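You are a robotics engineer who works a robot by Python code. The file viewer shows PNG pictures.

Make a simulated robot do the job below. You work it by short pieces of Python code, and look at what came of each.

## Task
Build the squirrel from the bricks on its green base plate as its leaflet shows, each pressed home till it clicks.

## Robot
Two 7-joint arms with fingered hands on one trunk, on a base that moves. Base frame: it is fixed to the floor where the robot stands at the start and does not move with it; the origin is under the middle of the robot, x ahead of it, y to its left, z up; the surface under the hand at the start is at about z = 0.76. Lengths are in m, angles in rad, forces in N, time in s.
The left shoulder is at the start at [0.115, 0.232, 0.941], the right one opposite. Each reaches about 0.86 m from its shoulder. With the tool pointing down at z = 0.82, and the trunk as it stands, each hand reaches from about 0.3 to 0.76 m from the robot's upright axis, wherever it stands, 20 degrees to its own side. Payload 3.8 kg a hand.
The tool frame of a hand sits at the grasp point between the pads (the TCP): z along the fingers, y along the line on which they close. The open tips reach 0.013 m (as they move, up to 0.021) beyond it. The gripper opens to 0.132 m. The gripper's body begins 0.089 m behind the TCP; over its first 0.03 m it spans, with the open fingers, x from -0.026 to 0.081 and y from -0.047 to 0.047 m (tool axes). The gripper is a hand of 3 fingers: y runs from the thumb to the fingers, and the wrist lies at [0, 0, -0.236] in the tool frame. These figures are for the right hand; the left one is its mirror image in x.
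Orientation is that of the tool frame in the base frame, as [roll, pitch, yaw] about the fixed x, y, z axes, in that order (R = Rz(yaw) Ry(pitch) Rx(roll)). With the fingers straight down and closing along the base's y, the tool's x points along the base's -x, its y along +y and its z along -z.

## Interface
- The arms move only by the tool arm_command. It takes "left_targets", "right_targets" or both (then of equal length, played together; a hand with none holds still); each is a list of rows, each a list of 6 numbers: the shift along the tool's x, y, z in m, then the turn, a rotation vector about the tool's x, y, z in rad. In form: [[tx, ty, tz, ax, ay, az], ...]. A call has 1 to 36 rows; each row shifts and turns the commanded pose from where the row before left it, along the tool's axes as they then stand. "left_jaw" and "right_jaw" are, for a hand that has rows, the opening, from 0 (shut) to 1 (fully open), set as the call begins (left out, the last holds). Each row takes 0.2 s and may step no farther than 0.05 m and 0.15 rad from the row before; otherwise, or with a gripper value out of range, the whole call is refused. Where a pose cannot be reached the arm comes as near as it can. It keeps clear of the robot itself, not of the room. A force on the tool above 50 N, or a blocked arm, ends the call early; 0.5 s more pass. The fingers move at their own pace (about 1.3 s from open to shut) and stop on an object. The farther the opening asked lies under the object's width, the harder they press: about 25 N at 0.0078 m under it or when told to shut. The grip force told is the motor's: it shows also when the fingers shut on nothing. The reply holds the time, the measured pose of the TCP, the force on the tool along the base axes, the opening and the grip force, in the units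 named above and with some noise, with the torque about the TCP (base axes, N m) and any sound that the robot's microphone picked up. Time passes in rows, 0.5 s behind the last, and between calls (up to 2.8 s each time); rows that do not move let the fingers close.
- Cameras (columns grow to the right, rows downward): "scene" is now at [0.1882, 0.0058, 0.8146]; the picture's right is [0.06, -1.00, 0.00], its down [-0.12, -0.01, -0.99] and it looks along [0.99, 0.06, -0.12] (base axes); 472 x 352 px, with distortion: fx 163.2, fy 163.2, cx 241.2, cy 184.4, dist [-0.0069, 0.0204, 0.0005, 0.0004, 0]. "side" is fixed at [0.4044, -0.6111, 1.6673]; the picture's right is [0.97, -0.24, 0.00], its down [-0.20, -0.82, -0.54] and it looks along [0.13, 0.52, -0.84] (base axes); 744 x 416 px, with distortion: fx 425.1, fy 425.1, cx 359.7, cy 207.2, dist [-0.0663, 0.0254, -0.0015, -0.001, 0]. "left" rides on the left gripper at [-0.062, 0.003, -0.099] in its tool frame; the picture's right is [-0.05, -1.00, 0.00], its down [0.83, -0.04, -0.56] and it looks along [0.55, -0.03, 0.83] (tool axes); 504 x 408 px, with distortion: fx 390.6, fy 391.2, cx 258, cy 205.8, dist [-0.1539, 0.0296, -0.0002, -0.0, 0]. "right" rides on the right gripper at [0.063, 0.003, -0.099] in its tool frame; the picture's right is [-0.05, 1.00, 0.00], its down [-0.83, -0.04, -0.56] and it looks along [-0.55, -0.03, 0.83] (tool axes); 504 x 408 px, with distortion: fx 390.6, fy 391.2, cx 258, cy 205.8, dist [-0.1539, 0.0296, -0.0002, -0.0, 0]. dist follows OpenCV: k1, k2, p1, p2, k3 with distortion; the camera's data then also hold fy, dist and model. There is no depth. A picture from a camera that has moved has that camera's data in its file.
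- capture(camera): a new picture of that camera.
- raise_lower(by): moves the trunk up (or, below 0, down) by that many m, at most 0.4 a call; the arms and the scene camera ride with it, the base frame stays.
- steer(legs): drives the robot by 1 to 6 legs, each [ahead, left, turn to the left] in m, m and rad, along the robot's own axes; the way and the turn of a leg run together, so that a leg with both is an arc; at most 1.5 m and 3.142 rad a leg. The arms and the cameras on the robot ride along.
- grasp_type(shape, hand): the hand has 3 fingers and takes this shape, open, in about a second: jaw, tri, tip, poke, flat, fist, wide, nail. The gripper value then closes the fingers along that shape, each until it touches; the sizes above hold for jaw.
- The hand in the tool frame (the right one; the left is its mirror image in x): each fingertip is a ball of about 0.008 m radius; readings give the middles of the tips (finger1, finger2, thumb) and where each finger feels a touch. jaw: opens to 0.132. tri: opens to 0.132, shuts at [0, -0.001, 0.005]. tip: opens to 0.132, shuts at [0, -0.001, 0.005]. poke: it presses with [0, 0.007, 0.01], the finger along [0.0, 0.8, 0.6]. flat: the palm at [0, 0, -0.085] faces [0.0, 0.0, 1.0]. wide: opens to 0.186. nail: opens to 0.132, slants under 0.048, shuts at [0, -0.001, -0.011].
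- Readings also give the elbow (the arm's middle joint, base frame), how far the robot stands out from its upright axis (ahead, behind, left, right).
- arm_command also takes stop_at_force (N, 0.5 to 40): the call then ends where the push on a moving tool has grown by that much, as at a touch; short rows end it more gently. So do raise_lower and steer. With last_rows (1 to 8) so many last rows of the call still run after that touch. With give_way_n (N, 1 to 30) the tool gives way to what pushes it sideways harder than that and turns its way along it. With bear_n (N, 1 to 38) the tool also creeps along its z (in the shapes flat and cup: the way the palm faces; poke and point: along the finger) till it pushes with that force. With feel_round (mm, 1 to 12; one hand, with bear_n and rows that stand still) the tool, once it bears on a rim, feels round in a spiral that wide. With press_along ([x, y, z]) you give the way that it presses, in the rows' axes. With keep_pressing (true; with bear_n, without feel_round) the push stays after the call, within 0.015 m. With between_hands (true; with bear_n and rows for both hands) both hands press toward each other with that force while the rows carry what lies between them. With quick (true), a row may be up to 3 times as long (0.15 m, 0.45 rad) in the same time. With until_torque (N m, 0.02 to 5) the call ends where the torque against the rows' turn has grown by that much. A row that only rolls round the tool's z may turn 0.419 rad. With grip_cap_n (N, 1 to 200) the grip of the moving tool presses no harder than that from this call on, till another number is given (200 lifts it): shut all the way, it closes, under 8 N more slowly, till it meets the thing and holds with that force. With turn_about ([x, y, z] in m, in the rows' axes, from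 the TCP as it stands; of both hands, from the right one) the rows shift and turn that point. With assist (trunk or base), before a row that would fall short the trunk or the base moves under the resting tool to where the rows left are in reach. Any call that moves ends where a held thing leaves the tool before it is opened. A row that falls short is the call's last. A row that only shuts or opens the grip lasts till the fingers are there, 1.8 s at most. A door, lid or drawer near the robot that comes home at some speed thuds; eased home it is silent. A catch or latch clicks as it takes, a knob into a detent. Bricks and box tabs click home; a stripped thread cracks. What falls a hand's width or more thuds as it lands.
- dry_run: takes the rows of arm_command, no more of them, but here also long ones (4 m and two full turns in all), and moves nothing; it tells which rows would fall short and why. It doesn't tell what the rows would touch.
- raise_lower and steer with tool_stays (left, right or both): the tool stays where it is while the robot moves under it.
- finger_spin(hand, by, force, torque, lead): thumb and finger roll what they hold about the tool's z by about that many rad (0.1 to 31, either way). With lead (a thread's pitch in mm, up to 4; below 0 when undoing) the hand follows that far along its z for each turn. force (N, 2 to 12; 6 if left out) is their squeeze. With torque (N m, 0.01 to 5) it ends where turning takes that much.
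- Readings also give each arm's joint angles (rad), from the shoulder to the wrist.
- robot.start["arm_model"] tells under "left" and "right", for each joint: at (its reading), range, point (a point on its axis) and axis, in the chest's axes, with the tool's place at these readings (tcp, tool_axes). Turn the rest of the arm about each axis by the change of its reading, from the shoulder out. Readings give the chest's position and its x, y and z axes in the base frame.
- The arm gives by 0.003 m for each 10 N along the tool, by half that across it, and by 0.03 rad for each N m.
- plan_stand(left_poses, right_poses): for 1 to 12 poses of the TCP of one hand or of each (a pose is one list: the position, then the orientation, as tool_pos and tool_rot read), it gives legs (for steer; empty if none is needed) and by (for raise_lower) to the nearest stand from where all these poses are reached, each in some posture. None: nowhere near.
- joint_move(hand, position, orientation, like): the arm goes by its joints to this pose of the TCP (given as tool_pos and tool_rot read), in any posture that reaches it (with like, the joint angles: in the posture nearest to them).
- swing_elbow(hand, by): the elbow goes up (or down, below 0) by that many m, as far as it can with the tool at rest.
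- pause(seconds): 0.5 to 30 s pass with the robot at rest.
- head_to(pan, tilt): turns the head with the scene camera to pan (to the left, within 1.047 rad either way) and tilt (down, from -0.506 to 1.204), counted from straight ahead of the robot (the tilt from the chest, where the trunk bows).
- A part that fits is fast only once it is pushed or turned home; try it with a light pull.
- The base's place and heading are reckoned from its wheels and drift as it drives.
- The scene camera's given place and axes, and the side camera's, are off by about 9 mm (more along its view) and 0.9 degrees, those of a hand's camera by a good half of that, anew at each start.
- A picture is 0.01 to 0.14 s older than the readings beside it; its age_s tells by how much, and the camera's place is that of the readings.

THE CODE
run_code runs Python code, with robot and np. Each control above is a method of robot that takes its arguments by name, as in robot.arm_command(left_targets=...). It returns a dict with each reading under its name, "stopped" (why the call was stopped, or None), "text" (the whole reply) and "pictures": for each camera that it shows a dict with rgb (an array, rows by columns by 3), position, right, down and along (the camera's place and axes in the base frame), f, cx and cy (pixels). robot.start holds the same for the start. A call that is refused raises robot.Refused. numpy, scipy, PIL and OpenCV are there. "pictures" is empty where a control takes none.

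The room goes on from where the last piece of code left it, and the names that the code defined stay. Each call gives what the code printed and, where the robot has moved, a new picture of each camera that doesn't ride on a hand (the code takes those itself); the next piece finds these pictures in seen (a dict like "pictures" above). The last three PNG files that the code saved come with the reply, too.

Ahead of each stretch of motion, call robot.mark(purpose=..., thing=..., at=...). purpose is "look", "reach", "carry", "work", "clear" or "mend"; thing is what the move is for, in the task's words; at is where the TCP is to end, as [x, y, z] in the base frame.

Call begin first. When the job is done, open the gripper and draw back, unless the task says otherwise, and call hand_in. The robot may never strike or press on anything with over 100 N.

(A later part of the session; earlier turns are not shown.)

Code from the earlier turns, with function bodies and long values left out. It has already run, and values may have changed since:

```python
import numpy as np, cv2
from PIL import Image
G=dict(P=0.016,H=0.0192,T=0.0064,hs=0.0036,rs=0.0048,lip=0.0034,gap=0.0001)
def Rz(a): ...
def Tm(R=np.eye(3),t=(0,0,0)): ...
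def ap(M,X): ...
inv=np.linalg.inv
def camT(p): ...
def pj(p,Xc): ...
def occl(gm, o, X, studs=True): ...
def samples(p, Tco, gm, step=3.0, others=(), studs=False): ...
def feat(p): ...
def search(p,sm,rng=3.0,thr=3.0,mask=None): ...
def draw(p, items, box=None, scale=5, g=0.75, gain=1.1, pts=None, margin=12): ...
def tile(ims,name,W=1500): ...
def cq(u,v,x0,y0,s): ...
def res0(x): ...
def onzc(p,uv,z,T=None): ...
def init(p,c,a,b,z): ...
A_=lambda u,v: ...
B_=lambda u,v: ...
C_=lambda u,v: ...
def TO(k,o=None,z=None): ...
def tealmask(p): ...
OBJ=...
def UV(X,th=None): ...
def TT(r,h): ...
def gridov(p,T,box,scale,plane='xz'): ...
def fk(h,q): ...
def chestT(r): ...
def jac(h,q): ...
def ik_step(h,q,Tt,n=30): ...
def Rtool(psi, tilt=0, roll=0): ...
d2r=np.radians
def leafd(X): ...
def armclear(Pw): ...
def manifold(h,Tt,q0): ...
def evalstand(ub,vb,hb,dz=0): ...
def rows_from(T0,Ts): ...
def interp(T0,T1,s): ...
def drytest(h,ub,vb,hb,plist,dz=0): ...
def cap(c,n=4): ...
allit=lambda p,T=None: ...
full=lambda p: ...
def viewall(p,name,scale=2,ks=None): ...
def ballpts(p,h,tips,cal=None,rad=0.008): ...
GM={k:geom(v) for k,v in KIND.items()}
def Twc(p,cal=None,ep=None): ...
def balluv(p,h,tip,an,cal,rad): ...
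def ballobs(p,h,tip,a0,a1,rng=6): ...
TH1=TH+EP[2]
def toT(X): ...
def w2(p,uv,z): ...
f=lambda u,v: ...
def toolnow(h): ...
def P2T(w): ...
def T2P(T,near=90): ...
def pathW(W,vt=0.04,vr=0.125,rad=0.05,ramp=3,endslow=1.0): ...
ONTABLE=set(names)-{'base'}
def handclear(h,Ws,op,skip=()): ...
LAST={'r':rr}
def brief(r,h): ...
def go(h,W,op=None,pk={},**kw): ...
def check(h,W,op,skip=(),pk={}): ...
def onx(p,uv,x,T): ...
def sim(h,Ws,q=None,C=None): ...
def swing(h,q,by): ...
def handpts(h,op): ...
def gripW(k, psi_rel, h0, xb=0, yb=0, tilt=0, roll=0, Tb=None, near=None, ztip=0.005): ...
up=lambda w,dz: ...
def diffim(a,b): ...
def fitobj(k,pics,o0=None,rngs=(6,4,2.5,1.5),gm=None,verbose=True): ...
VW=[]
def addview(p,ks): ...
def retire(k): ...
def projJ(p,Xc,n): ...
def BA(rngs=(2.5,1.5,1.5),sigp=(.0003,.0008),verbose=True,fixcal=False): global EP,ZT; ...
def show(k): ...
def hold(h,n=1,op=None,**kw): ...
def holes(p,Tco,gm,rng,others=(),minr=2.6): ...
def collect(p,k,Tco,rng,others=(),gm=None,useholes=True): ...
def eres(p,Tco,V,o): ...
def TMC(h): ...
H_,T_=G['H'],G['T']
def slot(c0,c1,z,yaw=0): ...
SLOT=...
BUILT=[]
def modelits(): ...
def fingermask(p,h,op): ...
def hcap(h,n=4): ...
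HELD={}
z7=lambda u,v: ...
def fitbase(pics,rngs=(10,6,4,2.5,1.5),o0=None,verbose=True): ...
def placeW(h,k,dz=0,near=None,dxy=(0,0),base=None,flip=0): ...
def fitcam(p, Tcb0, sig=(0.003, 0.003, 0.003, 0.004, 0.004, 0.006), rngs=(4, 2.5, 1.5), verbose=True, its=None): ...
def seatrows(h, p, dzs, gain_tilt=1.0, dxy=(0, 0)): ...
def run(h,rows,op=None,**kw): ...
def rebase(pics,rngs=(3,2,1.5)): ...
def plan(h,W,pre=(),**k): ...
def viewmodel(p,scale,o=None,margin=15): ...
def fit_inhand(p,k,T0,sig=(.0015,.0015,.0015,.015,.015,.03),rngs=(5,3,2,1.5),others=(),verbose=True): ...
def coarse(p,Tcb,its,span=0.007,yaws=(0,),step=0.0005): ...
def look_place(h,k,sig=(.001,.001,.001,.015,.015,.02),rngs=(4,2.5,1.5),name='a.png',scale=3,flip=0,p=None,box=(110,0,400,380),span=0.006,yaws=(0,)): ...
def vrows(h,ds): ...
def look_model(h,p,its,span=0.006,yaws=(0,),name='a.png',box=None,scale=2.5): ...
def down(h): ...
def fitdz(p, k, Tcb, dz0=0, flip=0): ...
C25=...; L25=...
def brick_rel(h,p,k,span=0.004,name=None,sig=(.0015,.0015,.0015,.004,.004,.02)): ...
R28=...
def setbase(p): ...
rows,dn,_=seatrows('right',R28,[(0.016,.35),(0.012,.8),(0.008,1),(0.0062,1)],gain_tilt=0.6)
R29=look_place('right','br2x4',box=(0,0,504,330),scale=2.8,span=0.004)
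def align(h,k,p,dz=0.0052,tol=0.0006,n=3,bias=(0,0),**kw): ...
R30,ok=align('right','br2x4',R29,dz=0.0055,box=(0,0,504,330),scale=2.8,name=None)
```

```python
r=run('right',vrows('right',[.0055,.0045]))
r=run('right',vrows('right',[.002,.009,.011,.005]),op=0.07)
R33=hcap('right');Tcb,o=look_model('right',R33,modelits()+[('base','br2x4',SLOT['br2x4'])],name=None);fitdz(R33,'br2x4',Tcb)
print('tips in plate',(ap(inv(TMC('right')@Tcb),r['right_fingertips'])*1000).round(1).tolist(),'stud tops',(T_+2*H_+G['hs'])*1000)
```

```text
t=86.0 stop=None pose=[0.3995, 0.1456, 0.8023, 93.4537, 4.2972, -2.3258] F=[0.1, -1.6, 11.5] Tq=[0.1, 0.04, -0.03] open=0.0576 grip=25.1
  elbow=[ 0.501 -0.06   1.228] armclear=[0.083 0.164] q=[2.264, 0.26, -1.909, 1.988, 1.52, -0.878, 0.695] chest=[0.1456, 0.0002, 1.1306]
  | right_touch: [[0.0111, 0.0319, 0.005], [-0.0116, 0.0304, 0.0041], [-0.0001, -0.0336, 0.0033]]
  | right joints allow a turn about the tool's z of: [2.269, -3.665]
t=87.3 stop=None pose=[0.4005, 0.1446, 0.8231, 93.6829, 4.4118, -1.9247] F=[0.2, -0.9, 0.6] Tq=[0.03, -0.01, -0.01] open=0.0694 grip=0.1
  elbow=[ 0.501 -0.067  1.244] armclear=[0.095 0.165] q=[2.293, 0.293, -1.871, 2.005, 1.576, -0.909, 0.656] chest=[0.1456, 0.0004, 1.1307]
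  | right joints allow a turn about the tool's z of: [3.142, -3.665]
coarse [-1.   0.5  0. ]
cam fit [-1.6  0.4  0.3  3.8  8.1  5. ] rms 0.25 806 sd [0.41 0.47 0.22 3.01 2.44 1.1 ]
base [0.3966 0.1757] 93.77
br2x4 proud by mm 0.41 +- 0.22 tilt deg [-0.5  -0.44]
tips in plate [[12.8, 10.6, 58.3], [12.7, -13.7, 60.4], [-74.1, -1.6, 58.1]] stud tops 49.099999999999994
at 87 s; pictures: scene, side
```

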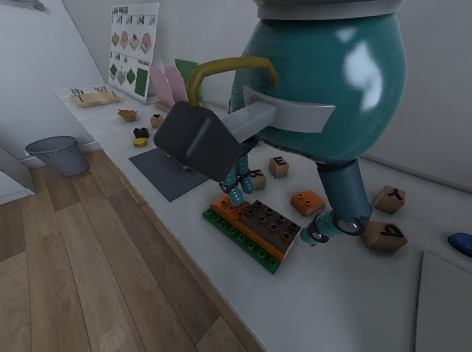

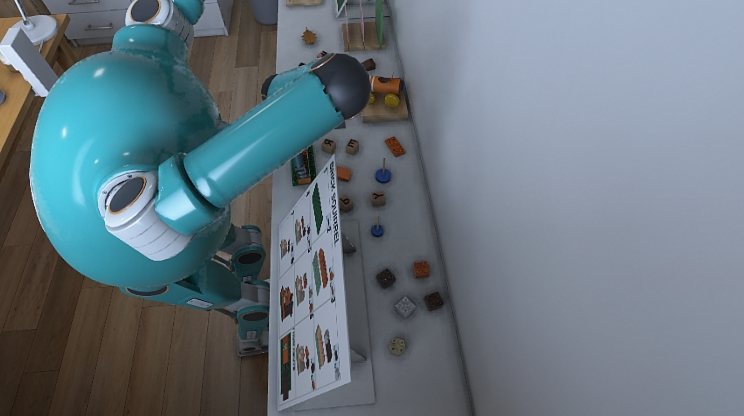

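```python
retire('base');OBJ['base']=o
def toolrows(h,Tcb,targets):
    # targets: tool poses in the plate frame
    return rows_from(inv(Tcb)@inv(TMC(h)),targets)
A=inv(Tcb)@inv(TMC('right'));B=Tm(Rtool(0,0,d2r(-1.5)),(-0.031,0,0.069))
r=run('right',toolrows('right',Tcb,[interp(A,B,.6),B]))
r=hold('right',1,op=0.018)
r=run('right',[[0]*6]*8,bear_n=32,press_along=down('right'))
R34=hcap('right');Tcb,o=look_model('right',R34,modelits()+[('base','br2x4',SLOT['br2x4'])]);fitdz(R34,'br2x4',Tcb)
```

```text
t=88.2 stop=None pose=[0.3987, 0.1436, 0.8303, 93.9121, -0.2865, -2.1539] F=[-0.1, -0.1, -0.3] Tq=[-0.03, 0.0, -0.01] open=0.0702 grip=0.0
  elbow=[ 0.512 -0.081  1.238] armclear=[0.088 0.156] q=[2.257, 0.342, -1.84, 1.979, 1.674, -0.913, 0.529] chest=[0.1456, 0.0004, 1.1308]
  | right joints allow a turn about the tool's z of: [3.316, -3.491]
t=89.8 stop=None pose=[0.3986, 0.1436, 0.83, 94.0267, -0.2865, -2.0393] F=[0.2, 0.2, 0.5] Tq=[0.0, -0.01, -0.04] open=0.0174 grip=0.1
  elbow=[ 0.512 -0.081  1.238] armclear=[0.088 0.156] q=[2.257, 0.342, -1.84, 1.979, 1.674, -0.913, 0.529] chest=[0.1456, 0.0004, 1.1308]
  | left_mean force: [-0.08, 0.04, -0.16]
  | right_mean force: [0.16, 0.07, -0.04]
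  | right joints allow a turn about the tool's z of: [3.316, -3.491]
t=91.9 stop=None pose=[0.399, 0.1451, 0.82, 93.9121, 0.0573, -2.0393] F=[0.0, -6.3, 32.8] Tq=[-0.12, 0.02, -0.05] open=0.0179 grip=0.0
  elbow=[ 0.515 -0.079  1.23 ] armclear=[0.08  0.156] q=[2.234, 0.323, -1.855, 1.965, 1.642, -0.906, 0.545] chest=[0.1442, -0.0015, 1.1303]
  | left_mean force: [0.0, -0.11, -0.12]
  | right_mean force: [-0.05, -3.58, 21.36]
  | right_touch: [[0.0077, 0.0176, 0.0108], [-0.0097, 0.0182, 0.0096], [0.001, -0.0182, 0.0132]]
  | right joints allow a turn about the tool's z of: [2.443, -3.491]
  | heard: click
coarse [-1. -1.  0.]
cam fit [-0.9  0.2  0.3  1.3  3.9  6.8] rms 0.26 720 sd [0.5  0.49 0.26 3.16 2.9  1.23]
base [0.3979 0.1748] 93.58
br2x4 proud by mm 0.14 +- 0.3 tilt deg [-0.42  0.32]
at 92 s; pictures: scene, side, a.png
```

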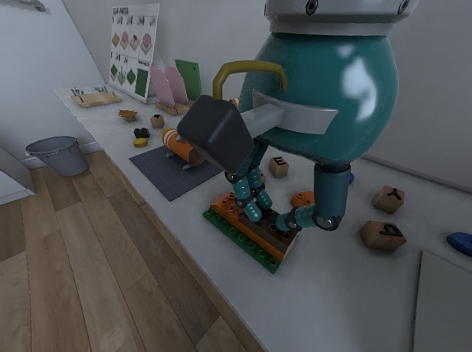

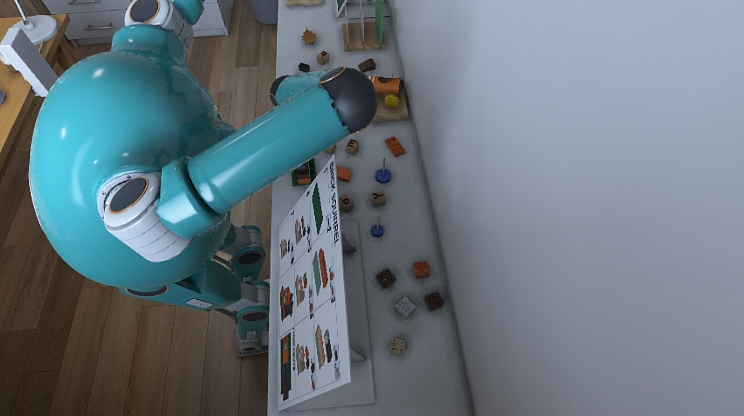

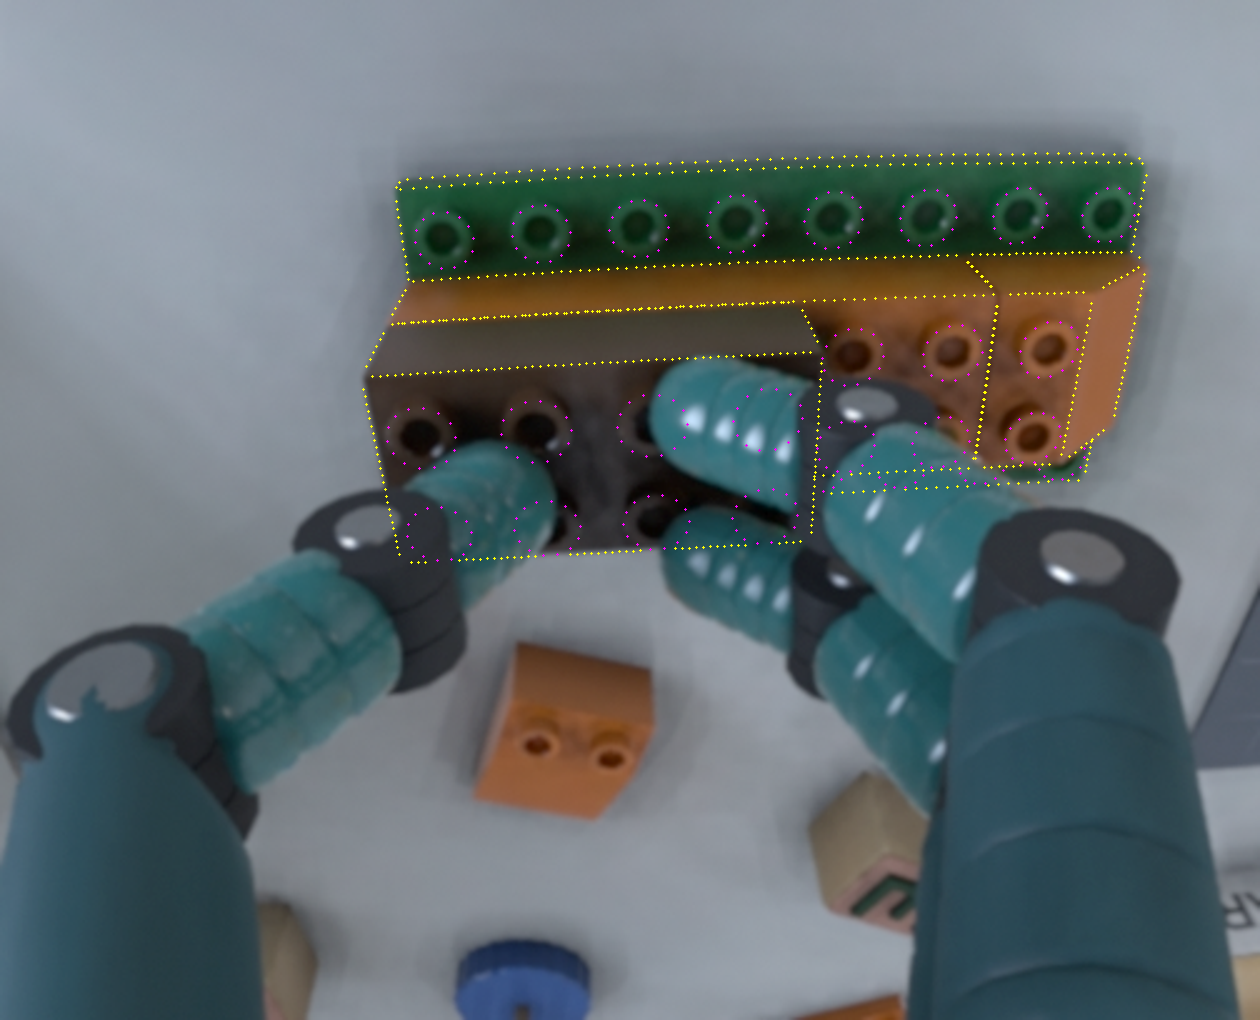

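```python
BUILT.append('br2x4');retire('base');OBJ['base']=o
def travel(h,W,op=None,opc=0.046,minc=0.008,mina=0.015,pk={},skip=(),then=None):
    Ws,rows=plan(h,W,**pk);hc=handclear(h,Ws,opc,skip);q,s_=sim(h,list(Ws)+([then] if then is not None else []));d=robot.dry_run(**{h+'_targets':rows})['text'].split('\n')[0];print(len(rows),'rows',hc,s_,'|',d)
    cl=[float(x) for x in s_.split('[')[1].split(']')[0].split()]
    assert min(hc.values())>minc and min(cl)>mina and d.startswith('every'),'not safe'
    return go(h,W,op=op,pk=pk)
w0=T2P(toolnow('right'),90)
wg=gripW('white',0,0.0105,roll=-2,near=40,ztip=0.004);print(wg.round(4),handclear('right',[wg],0.046,('white',)))
W=[up(w0,0.05),(.47,.15,.895,80,0,-2),(.61,.10,.895,55,0,-2),np.r_[.615,wg[1],.89,wg[3:]],up(wg,0.05)]
robot.mark(purpose='reach',thing='white 2x2 brick',at=P2T(wg)[:3,3].round(3).tolist())
r=travel('right',W,pk=dict(pre=(0.005,)),then=wg)
R35=hcap('right');C35=cap('scene');L35=cap('left');viewall(R35,'a.png',2.5,ks=['white','br1','br2','tan','o2x2'])
```

```text
[ 0.6128 -0.2404  0.7745 38.3407  0.     -2.    ] {'br2': -0.001, 'o2x2': 0.024, 'tan': 0.028, 'br1': 0.036}
21 rows {'white': 0.03, 'br2': 0.031, 'stick2': 0.045, 'leaflet': 0.045} leaf/wall [0.046 0.069] err 0.0000 elbow [ 0.461 -0.413  1.211] margin j3 0.38 | every row is in reach
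t=96.5 stop=None pose=[0.6117, -0.2395, 0.8117, 38.2206, -0.3438, -1.5236] F=[0.1, -0.2, 0.6] Tq=[0.0, -0.01, -0.02] open=0.0187 grip=0.2
  elbow=[ 0.447 -0.422  1.227] armclear=[0.063 0.069] q=[2.054, 1.436, -2.159, 1.951, 1.67, -0.888, 0.297] chest=[0.1457, 0.0002, 1.1312]
  | right joints allow a turn about the tool's z of: [2.793, -3.316]
at 97 s; pictures: scene, side, a.png
```

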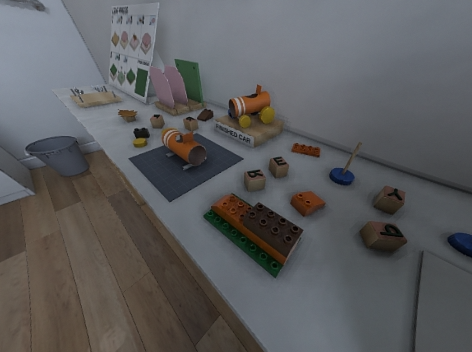

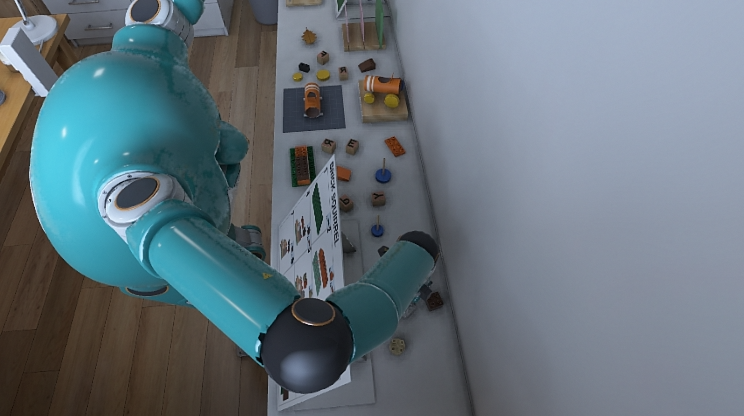

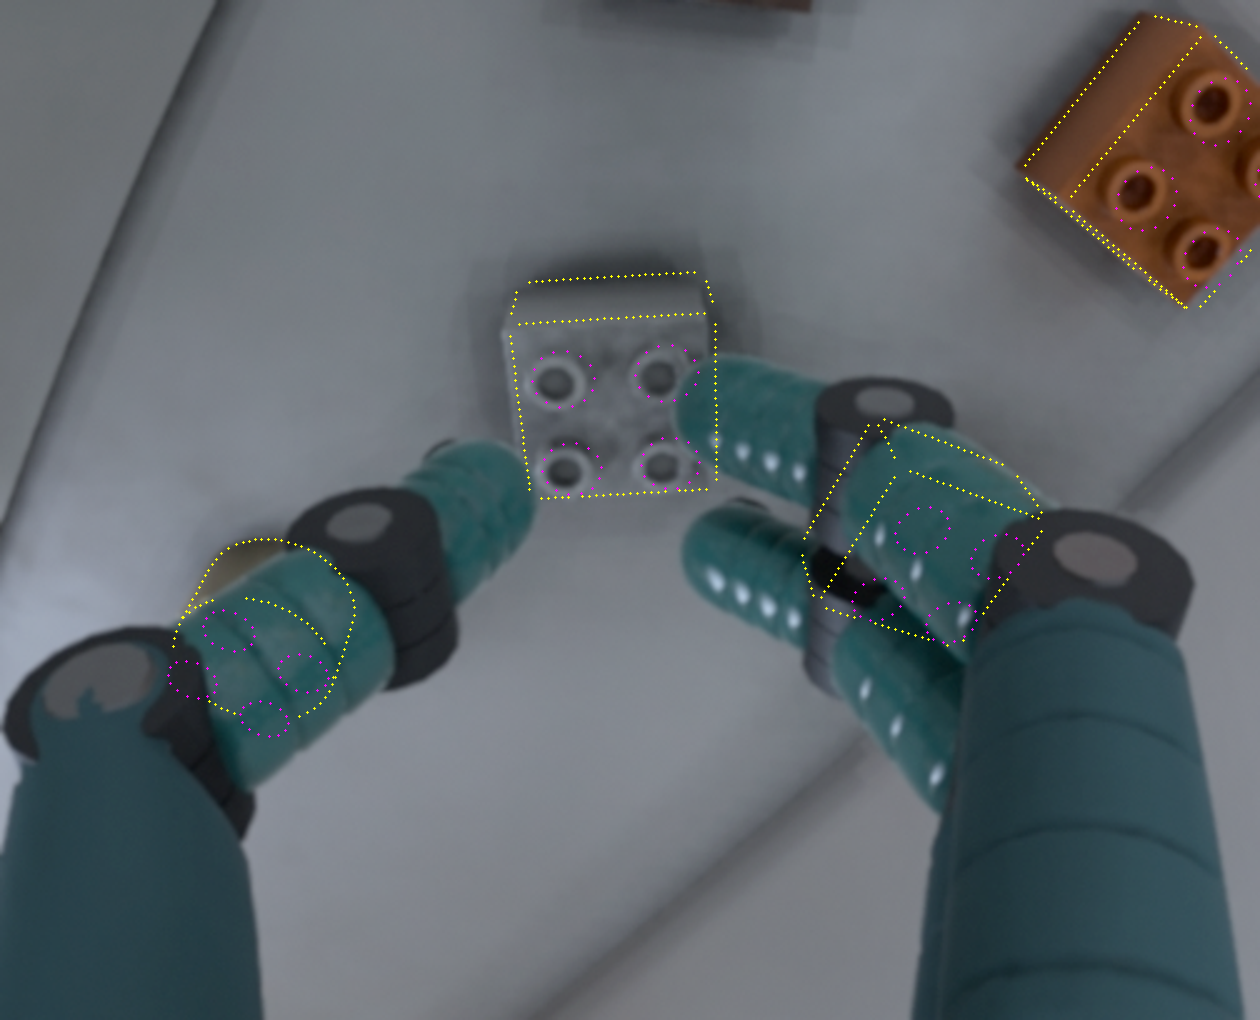

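```python
fitbase([C35,L35],rngs=(4,3,2,1.5))
Tcb=brick_rel('right',R35,'white',span=0.004)
Tb=Twc(R35)@Tcb;OBJ['white']=np.r_[Tb[:2,3],np.arctan2(Tb[1,0],Tb[0,0])];show('white')
wg=gripW('white',0,0.012,xb=-0.001,roll=-2,near=40,ztip=0.004,Tb=TO('white'));print(wg.round(4),handclear('right',[wg],0.042,('white',)))
r=go('right',[up(wg,0.02),wg],op=0.042,pk=dict(vt=0.016,endslow=1.3,pre=(0.0,)))
R36=hcap('right');Tcb=brick_rel('right',R36,'white',name='a.png')
```

```text
base from ['scene', 'left'] [0.3967 0.1736] 93.05 rms 0.3 479
cam fit [ 0.1 -0.2 -0.3  0.1 -0.1  2.5] rms 0.16 116 sd [0.61 0.6  0.94 3.67 3.67 9.63]
tips in brick [[16.8, 13.9, 46.2], [18.1, -10.6, 45.9], [-17.8, 1.2, 45.9]]
white [ 0.6123 -0.2416] 38.22
[ 0.6114 -0.2423  0.776  38.2203  0.     -2.    ] {'br2': 0.002, 'tan': 0.028, 'o2x2': 0.028, 'br1': 0.036}
t=98.7 stop=None pose=[0.6118, -0.2411, 0.7768, 38.3352, 0.1719, -2.0966] F=[-0.2, 0.4, 0.1] Tq=[0.02, 0.01, 0.01] open=0.0419 grip=0.1
  elbow=[ 0.457 -0.423  1.208] armclear=[0.045 0.071] q=[1.96, 1.407, -2.136, 1.93, 1.593, -0.824, 0.339] chest=[0.1475, -0.0016, 1.1286]
  | right joints allow a turn about the tool's z of: [2.618, -3.316]
cam fit [ 0.2 -0.2 -0.9 -0.5 -0.3  5.4] rms 0.17 173 sd [0.48 0.49 0.42 3.76 3.7  6.45]
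tips in brick [[27.8, 11.6, 11.7], [28.4, -12.2, 12.3], [-30.6, 0.2, 10.7]]
at 99 s; pictures: scene, side, a.png
```

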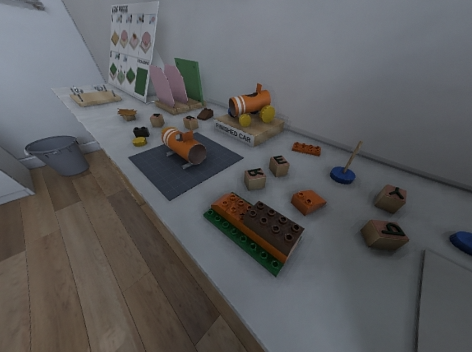

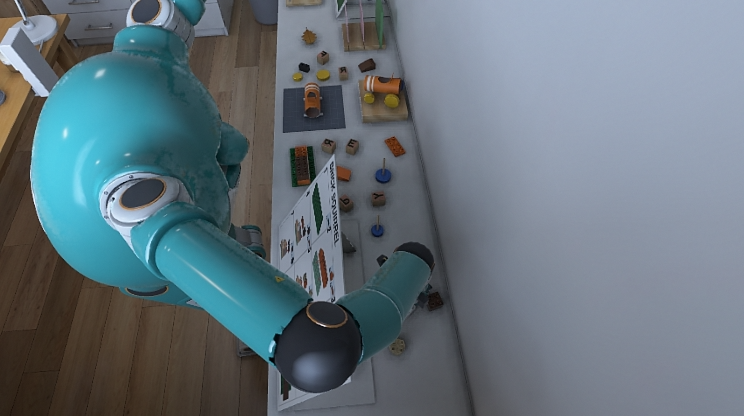

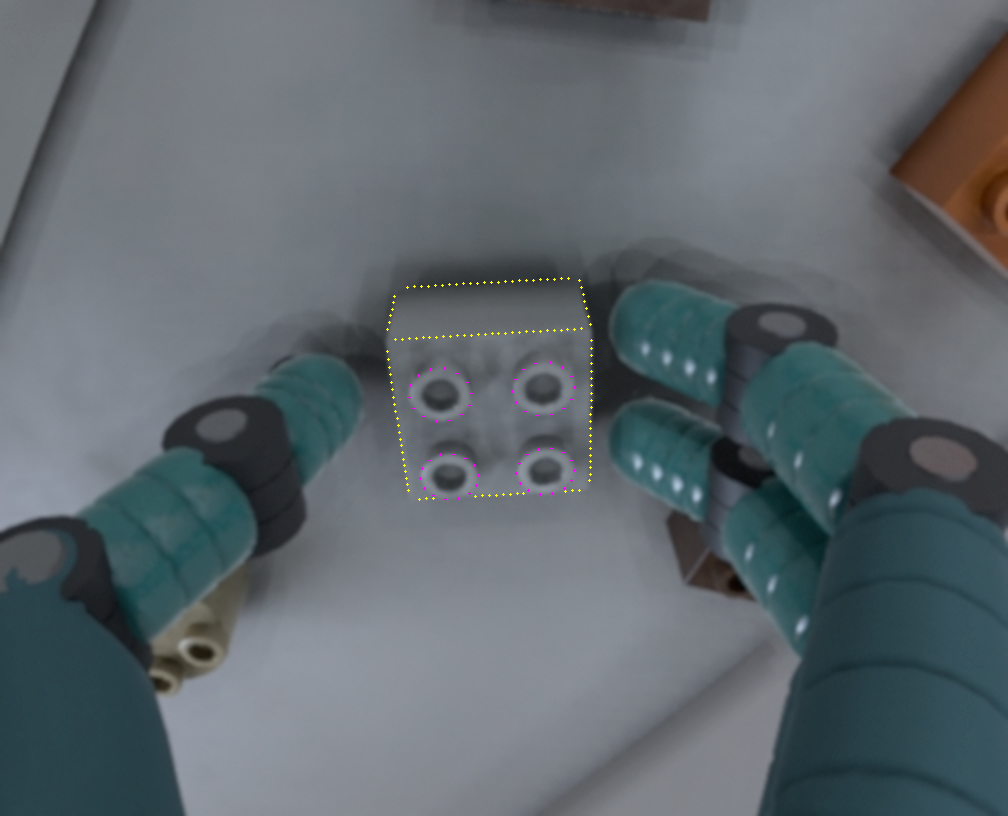

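```python
rebase([C35,L35],rngs=(4,3,2,1.5));addview(R35,['white','o2x2']);addview(R36,['white'])
def grab(h,k,Tcb,rot=0,name='b.png',**kw):
    r=hold(h,1,op=0.0,**kw);p=hcap(h);Tcb=Tcb@Tm(Rz(rot));q=dict(p);q['mask']=tealmask(p);T1,d=coarse(q,Tcb,[('x',k,np.eye(4))],0.003)
    HELD[h]=fit_inhand(p,k,T1,sig=(.0015,.0015,.001,.015,.015,.05),rngs=(4,2.5,1.5));print('tips in brick',(ap(inv(TMC(h)@HELD[h]),r[h+'_fingertips'])*1000).round(1).tolist())
    Image.fromarray(draw(p,[(GM[k],HELD[h])],scale=4,margin=25)).save(name);ONTABLE.discard(k);return p
R37=grab('right','white',Tcb,np.pi/2)
wp=placeW('right','white',near=0);print(wp.round(4),handclear('right',[wp],0.03))
w0=T2P(toolnow('right'),40)
W=[up(w0,0.115)+[.004,0,0,0,0,0],(.615,.11,.89,20,0,-2),np.r_[wp[:2]+[.01,.002],0.885,wp[3:]],up(wp,0.03)+[0,.002,0,0,0,0]]
robot.mark(purpose='carry',thing='white 2x2 brick',at=P2T(wp)[:3,3].round(3).tolist())
r=travel('right',W,opc=0.03)
R38=look_place('right','white')
```

```text
base from ['scene', 'left'] [0.3967 0.1736] 93.05 rms 0.3 479
t=100.1 stop=None pose=[0.6117, -0.2411, 0.7769, 38.3352, 0.1719, -2.0966] F=[0.2, -0.2, -0.4] Tq=[-0.01, -0.05, -0.02] open=0.0277 grip=24.8
  elbow=[ 0.457 -0.423  1.208] armclear=[0.045 0.071] q=[1.96, 1.407, -2.136, 1.93, 1.593, -0.824, 0.34] chest=[0.1474, -0.0016, 1.1286]
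  | left_mean force: [-0.13, -0.03, 0.11]
  | right_mean force: [0.24, 0.04, 0.15]
  | right_touch: [[0.0121, 0.0162, 0.0039], [-0.0104, 0.0163, 0.0051], [-0.0003, -0.016, 0.0036]]
  | right joints allow a turn about the tool's z of: [2.618, -3.316]
in hand white shift mm [0.65 0.18 0.8 ] turn deg [ 0.37  0.47 -0.32] rms 0.15 186
tips in brick [[12.5, -20.8, 11.2], [-11.2, -21.4, 11.2], [0.6, 20.7, 11.1]]
[ 0.396   0.1899  0.8006  3.6312 -0.2705 -2.2796] {'R': 0.024, 'oslope3': 0.053, 'E': 0.076, 'carC': 0.094}
21 rows {'br2': 0.007, 'o2x2': 0.033, 'tan': 0.034, 'br1': 0.037} leaf/wall [0.047 0.068] err 0.0000 elbow [ 0.473 -0.024  1.256] margin j3 0.43 | every row is in reach
Traceback (most recent call last):
  File "code62", line 12, in <module>
    r=travel('right',W,opc=0.03)
  File "code60", line 6, in travel
    assert min(hc.values())>minc and min(cl)>mina and d.startswith('every'),'not safe'
           ^^^^^^^^^^^^^^^^^^^^^^^^^^^^^^^^^^^^^^^^^^^^^^^^^^^^^^^^^^^^^^^^
AssertionError: not safe
at 100 s; pictures: scene, side, b.png
```

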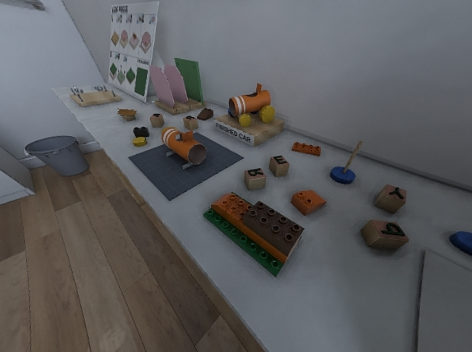

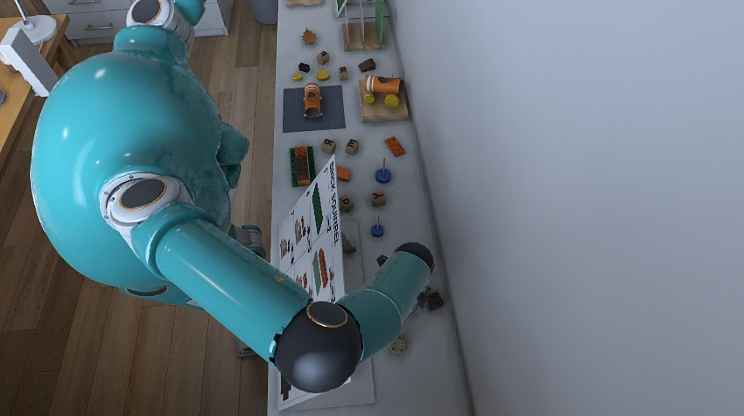

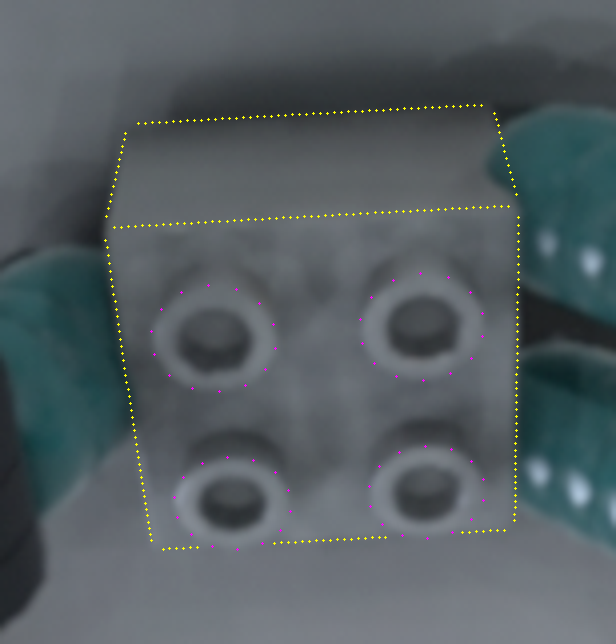

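```python
r=travel('right',W,opc=0.03,minc=0.005)
R38=look_place('right','white')
```

```text
21 rows {'br2': 0.007, 'o2x2': 0.033, 'tan': 0.034, 'br1': 0.037} leaf/wall [0.047 0.068] err 0.0000 elbow [ 0.473 -0.024  1.256] margin j3 0.43 | every row is in reach
t=104.8 stop=None pose=[0.3961, 0.1928, 0.8315, 3.5566, -0.5157, -2.1539] F=[0.1, 0.9, 0.4] Tq=[0.0, -0.02, -0.02] open=0.0275 grip=25.3
  elbow=[ 0.476 -0.027  1.253] armclear=[0.13  0.192] q=[2.358, 0.168, -1.873, 1.796, 1.822, -0.885, 2.049] chest=[0.1438, -0.0006, 1.1333]
  | right_touch: [[0.012, 0.0164, 0.0052], [-0.0108, 0.0163, 0.0052], [0.0002, -0.0153, 0.0039]]
  | right joints allow a turn about the tool's z of: [1.571, -5.061]
in hand white shift mm [ 0.05 -0.13  0.33] turn deg [ 0.3  -0.71  0.12] rms 0.18 202
coarse [-1.   0.5  0. ]
cam fit [ 0.2  0.4 -0.5  0.5 -1.3 10.7] rms 0.32 560 sd [0.54 0.59 0.22 3.12 2.96 1.37]
OFF SEAT mm [ 2.59 -0.44 31.8 ] deg [ 0.6  -0.87  0.6 ]
at 105 s; pictures: scene, side, a.png
```

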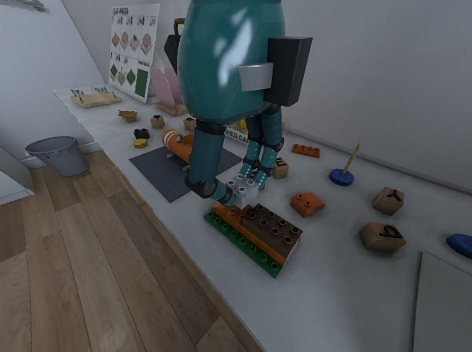

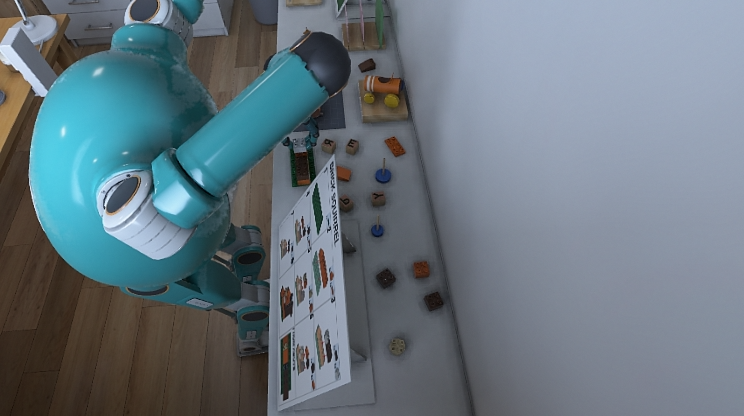

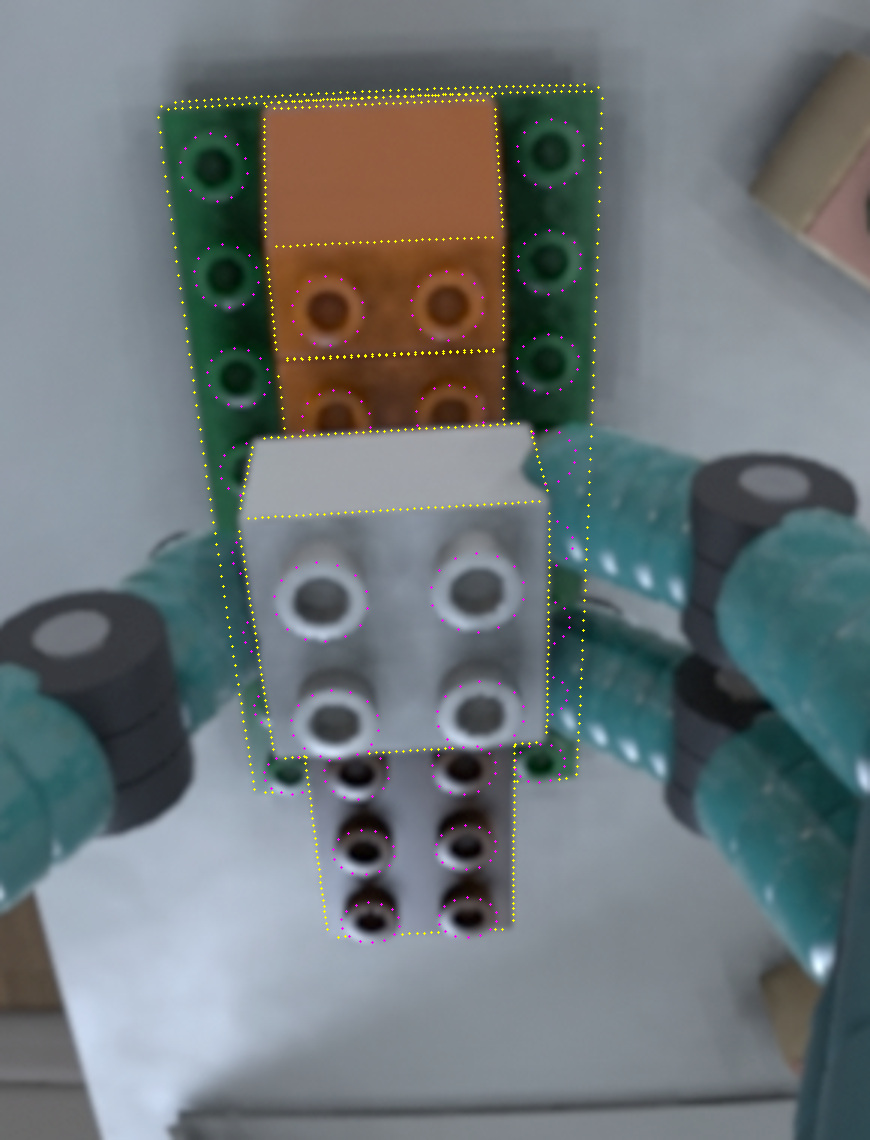

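```python
def lowerrows(h,p,gapx=0.002,zend=0.006,bias=(0,0),gt=0.6):
    z0=p['e'][2];rows=[];A=inv(p['Tcb'])@inv(TMC(h));Ts=[]
    for fz,fr,g in ((.87,.5,1),(.6,1,1),(.33,1,1),(.12,1,.5),(0,1,0)):
        Ts.append(seatrows(h,p,[(zend+(z0-zend)*fz,fr)],gain_tilt=gt,dxy=(bias[0]+gapx*g,bias[1]))[2])
    return rows_from(A,Ts)
def press(h,k,F=24,n=7,**kw):
    r=run(h,[[0]*6]*n,bear_n=F,press_along=down(h))
    p=look_place(h,k,sig=(.002,.002,.002,.03,.03,.03),rngs=(6,4,2.5,1.5),**kw);print('tips in brick',(ap(inv(TMC(h)@HELD[h]),r[h+'_fingertips'])*1000).round(1).tolist());return r,p
setbase(R38)
r=run('right',lowerrows('right',R38,0.0018,bias=(0.0003,0)))
R39=look_place('right','white',name=None,span=0.004)
robot.mark(purpose='work',thing='white 2x2 brick',at=P2T(wp)[:3,3].round(3).tolist())
R39,ok=align('right','white',R39,dz=0.0055,tol=0.001,n=1,name=None)
if ok: r,R40=press('right','white')
```

```text
base [0.3965 0.1727] 92.5
t=106.0 stop=None pose=[0.3958, 0.1896, 0.8057, 3.041, 0.1146, -2.7269] F=[0.1, 0.1, -0.9] Tq=[0.03, 0.03, 0.01] open=0.0275 grip=24.9
  elbow=[ 0.474 -0.018  1.241] armclear=[0.116 0.191] q=[2.344, 0.122, -1.922, 1.78, 1.787, -0.85, 2.089] chest=[0.1469, -0.0016, 1.1303]
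  | right_touch: [[0.012, 0.016, 0.0046], [-0.0107, 0.0153, 0.0052], [-0.0007, -0.0152, 0.0045]]
  | right joints allow a turn about the tool's z of: [1.571, -5.061]
in hand white shift mm [-0.01  0.03  0.02] turn deg [ 0.22  0.07 -0.09] rms 0.2 206
coarse [0. 0. 0.]
cam fit [-0.5  0.6 -1.   2.5  5.6 -5.2] rms 0.36 589 sd [0.46 0.47 0.16 2.82 2.98 1.21]
OFF SEAT mm [ 0.35 -0.32  5.5 ] deg [ 0.21 -0.11 -0.47]
t=107.6 stop=None pose=[0.3957, 0.1897, 0.8002, 2.8691, -0.0, -3.0706] F=[-0.5, -4.8, 24.1] Tq=[-0.04, -0.04, 0.01] open=0.0285 grip=24.9
  elbow=[ 0.475 -0.012  1.232] armclear=[0.114 0.194] q=[2.334, 0.11, -1.932, 1.772, 1.77, -0.841, 2.101] chest=[0.1445, -0.0003, 1.1305]
  | left_mean force: [0.06, -0.22, -0.08]
  | right_mean force: [-0.72, -3.06, 17.0]
  | right_touch: [[0.0121, 0.0165, 0.0037], [-0.0113, 0.0157, 0.0037], [-0.0003, -0.0148, 0.0028]]
  | right joints allow a turn about the tool's z of: [1.571, -5.061]
  | heard: click
in hand white shift mm [-0.34 -0.13  1.57] turn deg [ 0.38  0.58 -0.01] rms 0.16 194
coarse [0.5 0.  0. ]
cam fit [-0.3  0.8 -1.8  3.1  4.1 -1.4] rms 0.34 696 sd [0.4  0.38 0.14 2.4  2.69 1.12]
OFF SEAT mm [-0.03  0.16 -0.13] deg [ 0.33  0.37 -0.39]
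tips in brick [[12.8, -20.6, 9.6], [-10.9, -21.2, 9.6], [0.9, 20.9, 8.9]]
at 108 s; pictures: scene, side, a.png
```

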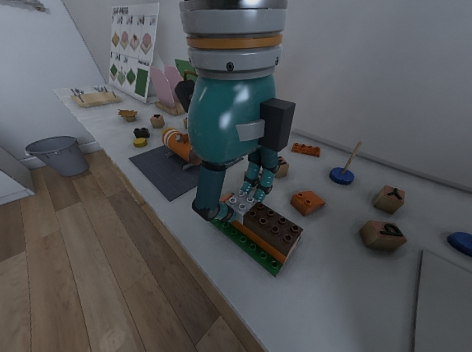

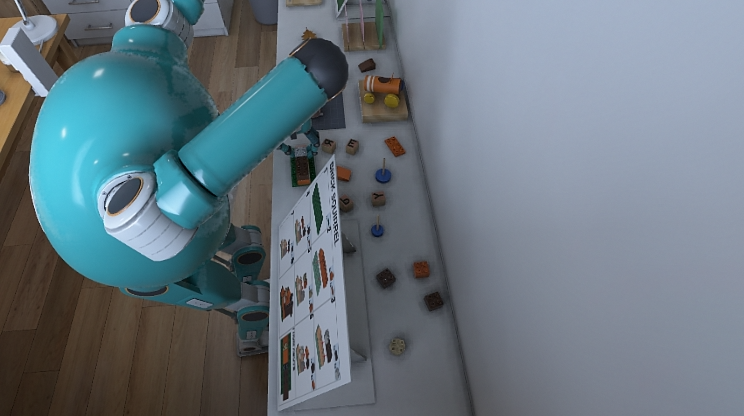

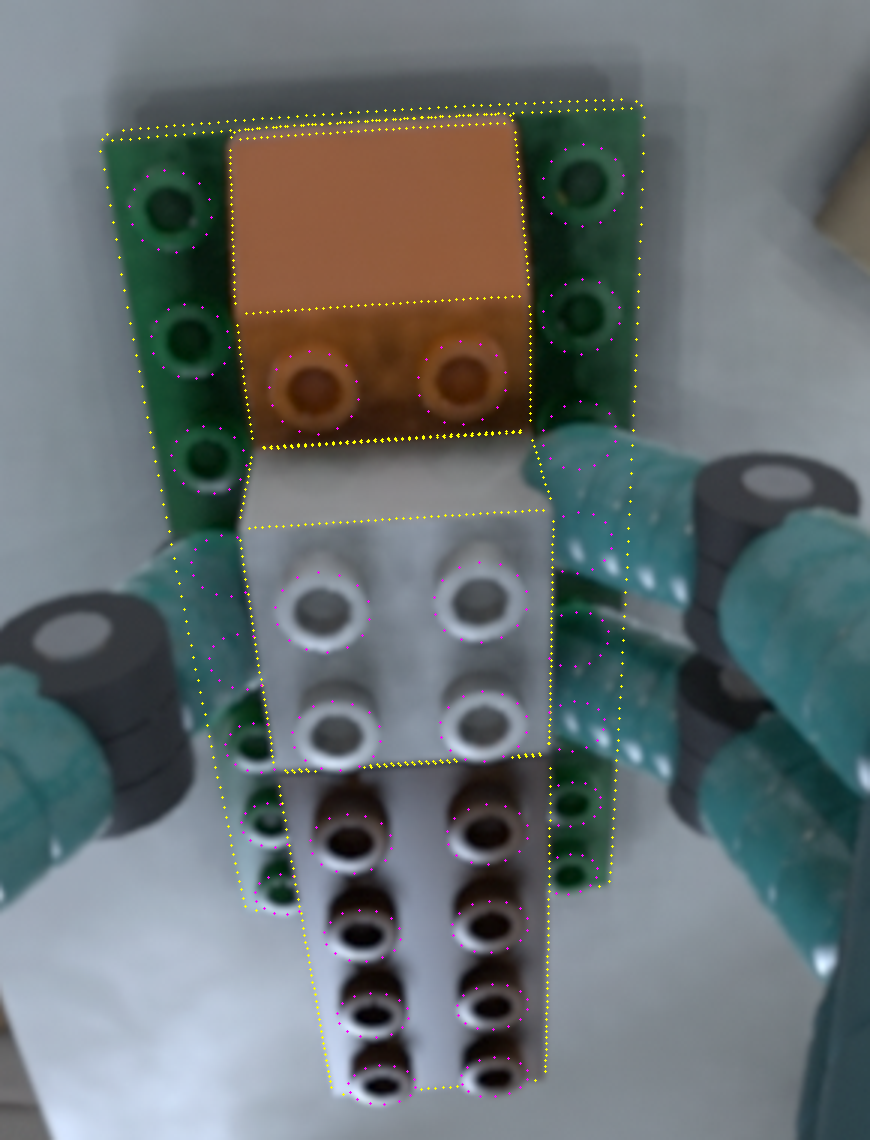

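```python
BUILT.append('white');setbase(R40)
def unload(h,keep=3):
    F=LAST['r'][h+'_force'][2];d=max(0,F-keep)*0.00033
    robot.mark(purpose='clear',thing='brick just pressed home',at=[round(float(x),3) for x in np.array(LAST['r'][h+'_tool_pos'])+[0,0,0.05]])
    return run(h,vrows(h,[d]))
r=unload('right')
w0=T2P(toolnow('right'),0)
wg=gripW('br1',0,0.012,roll=-2,near=30,ztip=0.004);print(wg.round(4),handclear('right',[wg],0.046,('br1',)))
W=[up(w0,0.06),(.47,.18,.895,8,0,-2),(.61,.10,.895,22,0,-2),np.r_[.595,wg[1]+.01,.89,wg[3:]],up(wg,0.04)]
robot.mark(purpose='reach',thing='brown 2x2 brick',at=P2T(wg)[:3,3].round(3).tolist())
r=travel('right',W,op=0.046,pk=dict(pre=(0.001,)),then=wg)
R41=hcap('right');C41=cap('scene');L41=cap('left');rebase([C41,L41],rngs=(4,3,2,1.5));Tcb=brick_rel('right',R41,'br1',name='a.png')
tile([viewmodel(C41,6),viewmodel(L41,6)],'b.png')
```

```text
base [0.3968 0.1739] 92.7
t=108.3 stop=None pose=[0.3963, 0.1896, 0.8011, 2.9837, 0.1719, -2.8987] F=[-0.2, -1.7, 6.7] Tq=[0.03, -0.01, 0.01] open=0.0282 grip=25.0
  elbow=[ 0.478 -0.016  1.233] armclear=[0.115 0.193] q=[2.334, 0.113, -1.927, 1.773, 1.772, -0.846, 2.1] chest=[0.145, 0.0001, 1.1303]
  | right_touch: [[0.0115, 0.0159, 0.0044], [-0.0115, 0.0154, 0.0051], [0.0003, -0.0149, 0.0032]]
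  | right joints allow a turn about the tool's z of: [1.571, -5.061]
[ 0.5791 -0.1701  0.776  30.2859  0.     -2.    ] {'strut1': 0.016, 'o2x2': 0.016, 'leaflet': 0.048, 'br2': 0.062}
20 rows {'R': 0.02, 'br1': 0.022, 'o2x2': 0.035, 'stick2': 0.042} leaf/wall [0.03  0.077] err 0.0000 elbow [ 0.485 -0.384  1.207] margin j4 0.41 | every row is in reach
t=112.7 stop=None pose=[0.5793, -0.1716, 0.8133, 30.1419, -0.2292, -1.8674] F=[0.3, 0.1, -0.6] Tq=[0.0, 0.0, 0.0] open=0.0452 grip=0.0
  elbow=[ 0.47  -0.397  1.225] armclear=[0.045 0.104] q=[2.025, 1.332, -2.068, 2.091, 1.546, -0.918, 0.742] chest=[0.1448, -0.0008, 1.1327]
  | right joints allow a turn about the tool's z of: [2.269, -3.665]
base from ['scene', 'left'] [0.3969 0.1736] 92.49 rms 0.29 516
cam fit [-0.4 -0.1  1.  -0.7  0.   7.2] rms 0.23 206 sd [0.62 0.61 0.76 3.68 3.66 7.01]
tips in brick [[29.9, 10.0, 51.0], [29.7, -14.3, 51.3], [-33.0, -1.5, 50.5]]
at 113 s; pictures: scene, side, a.png, b.png
```

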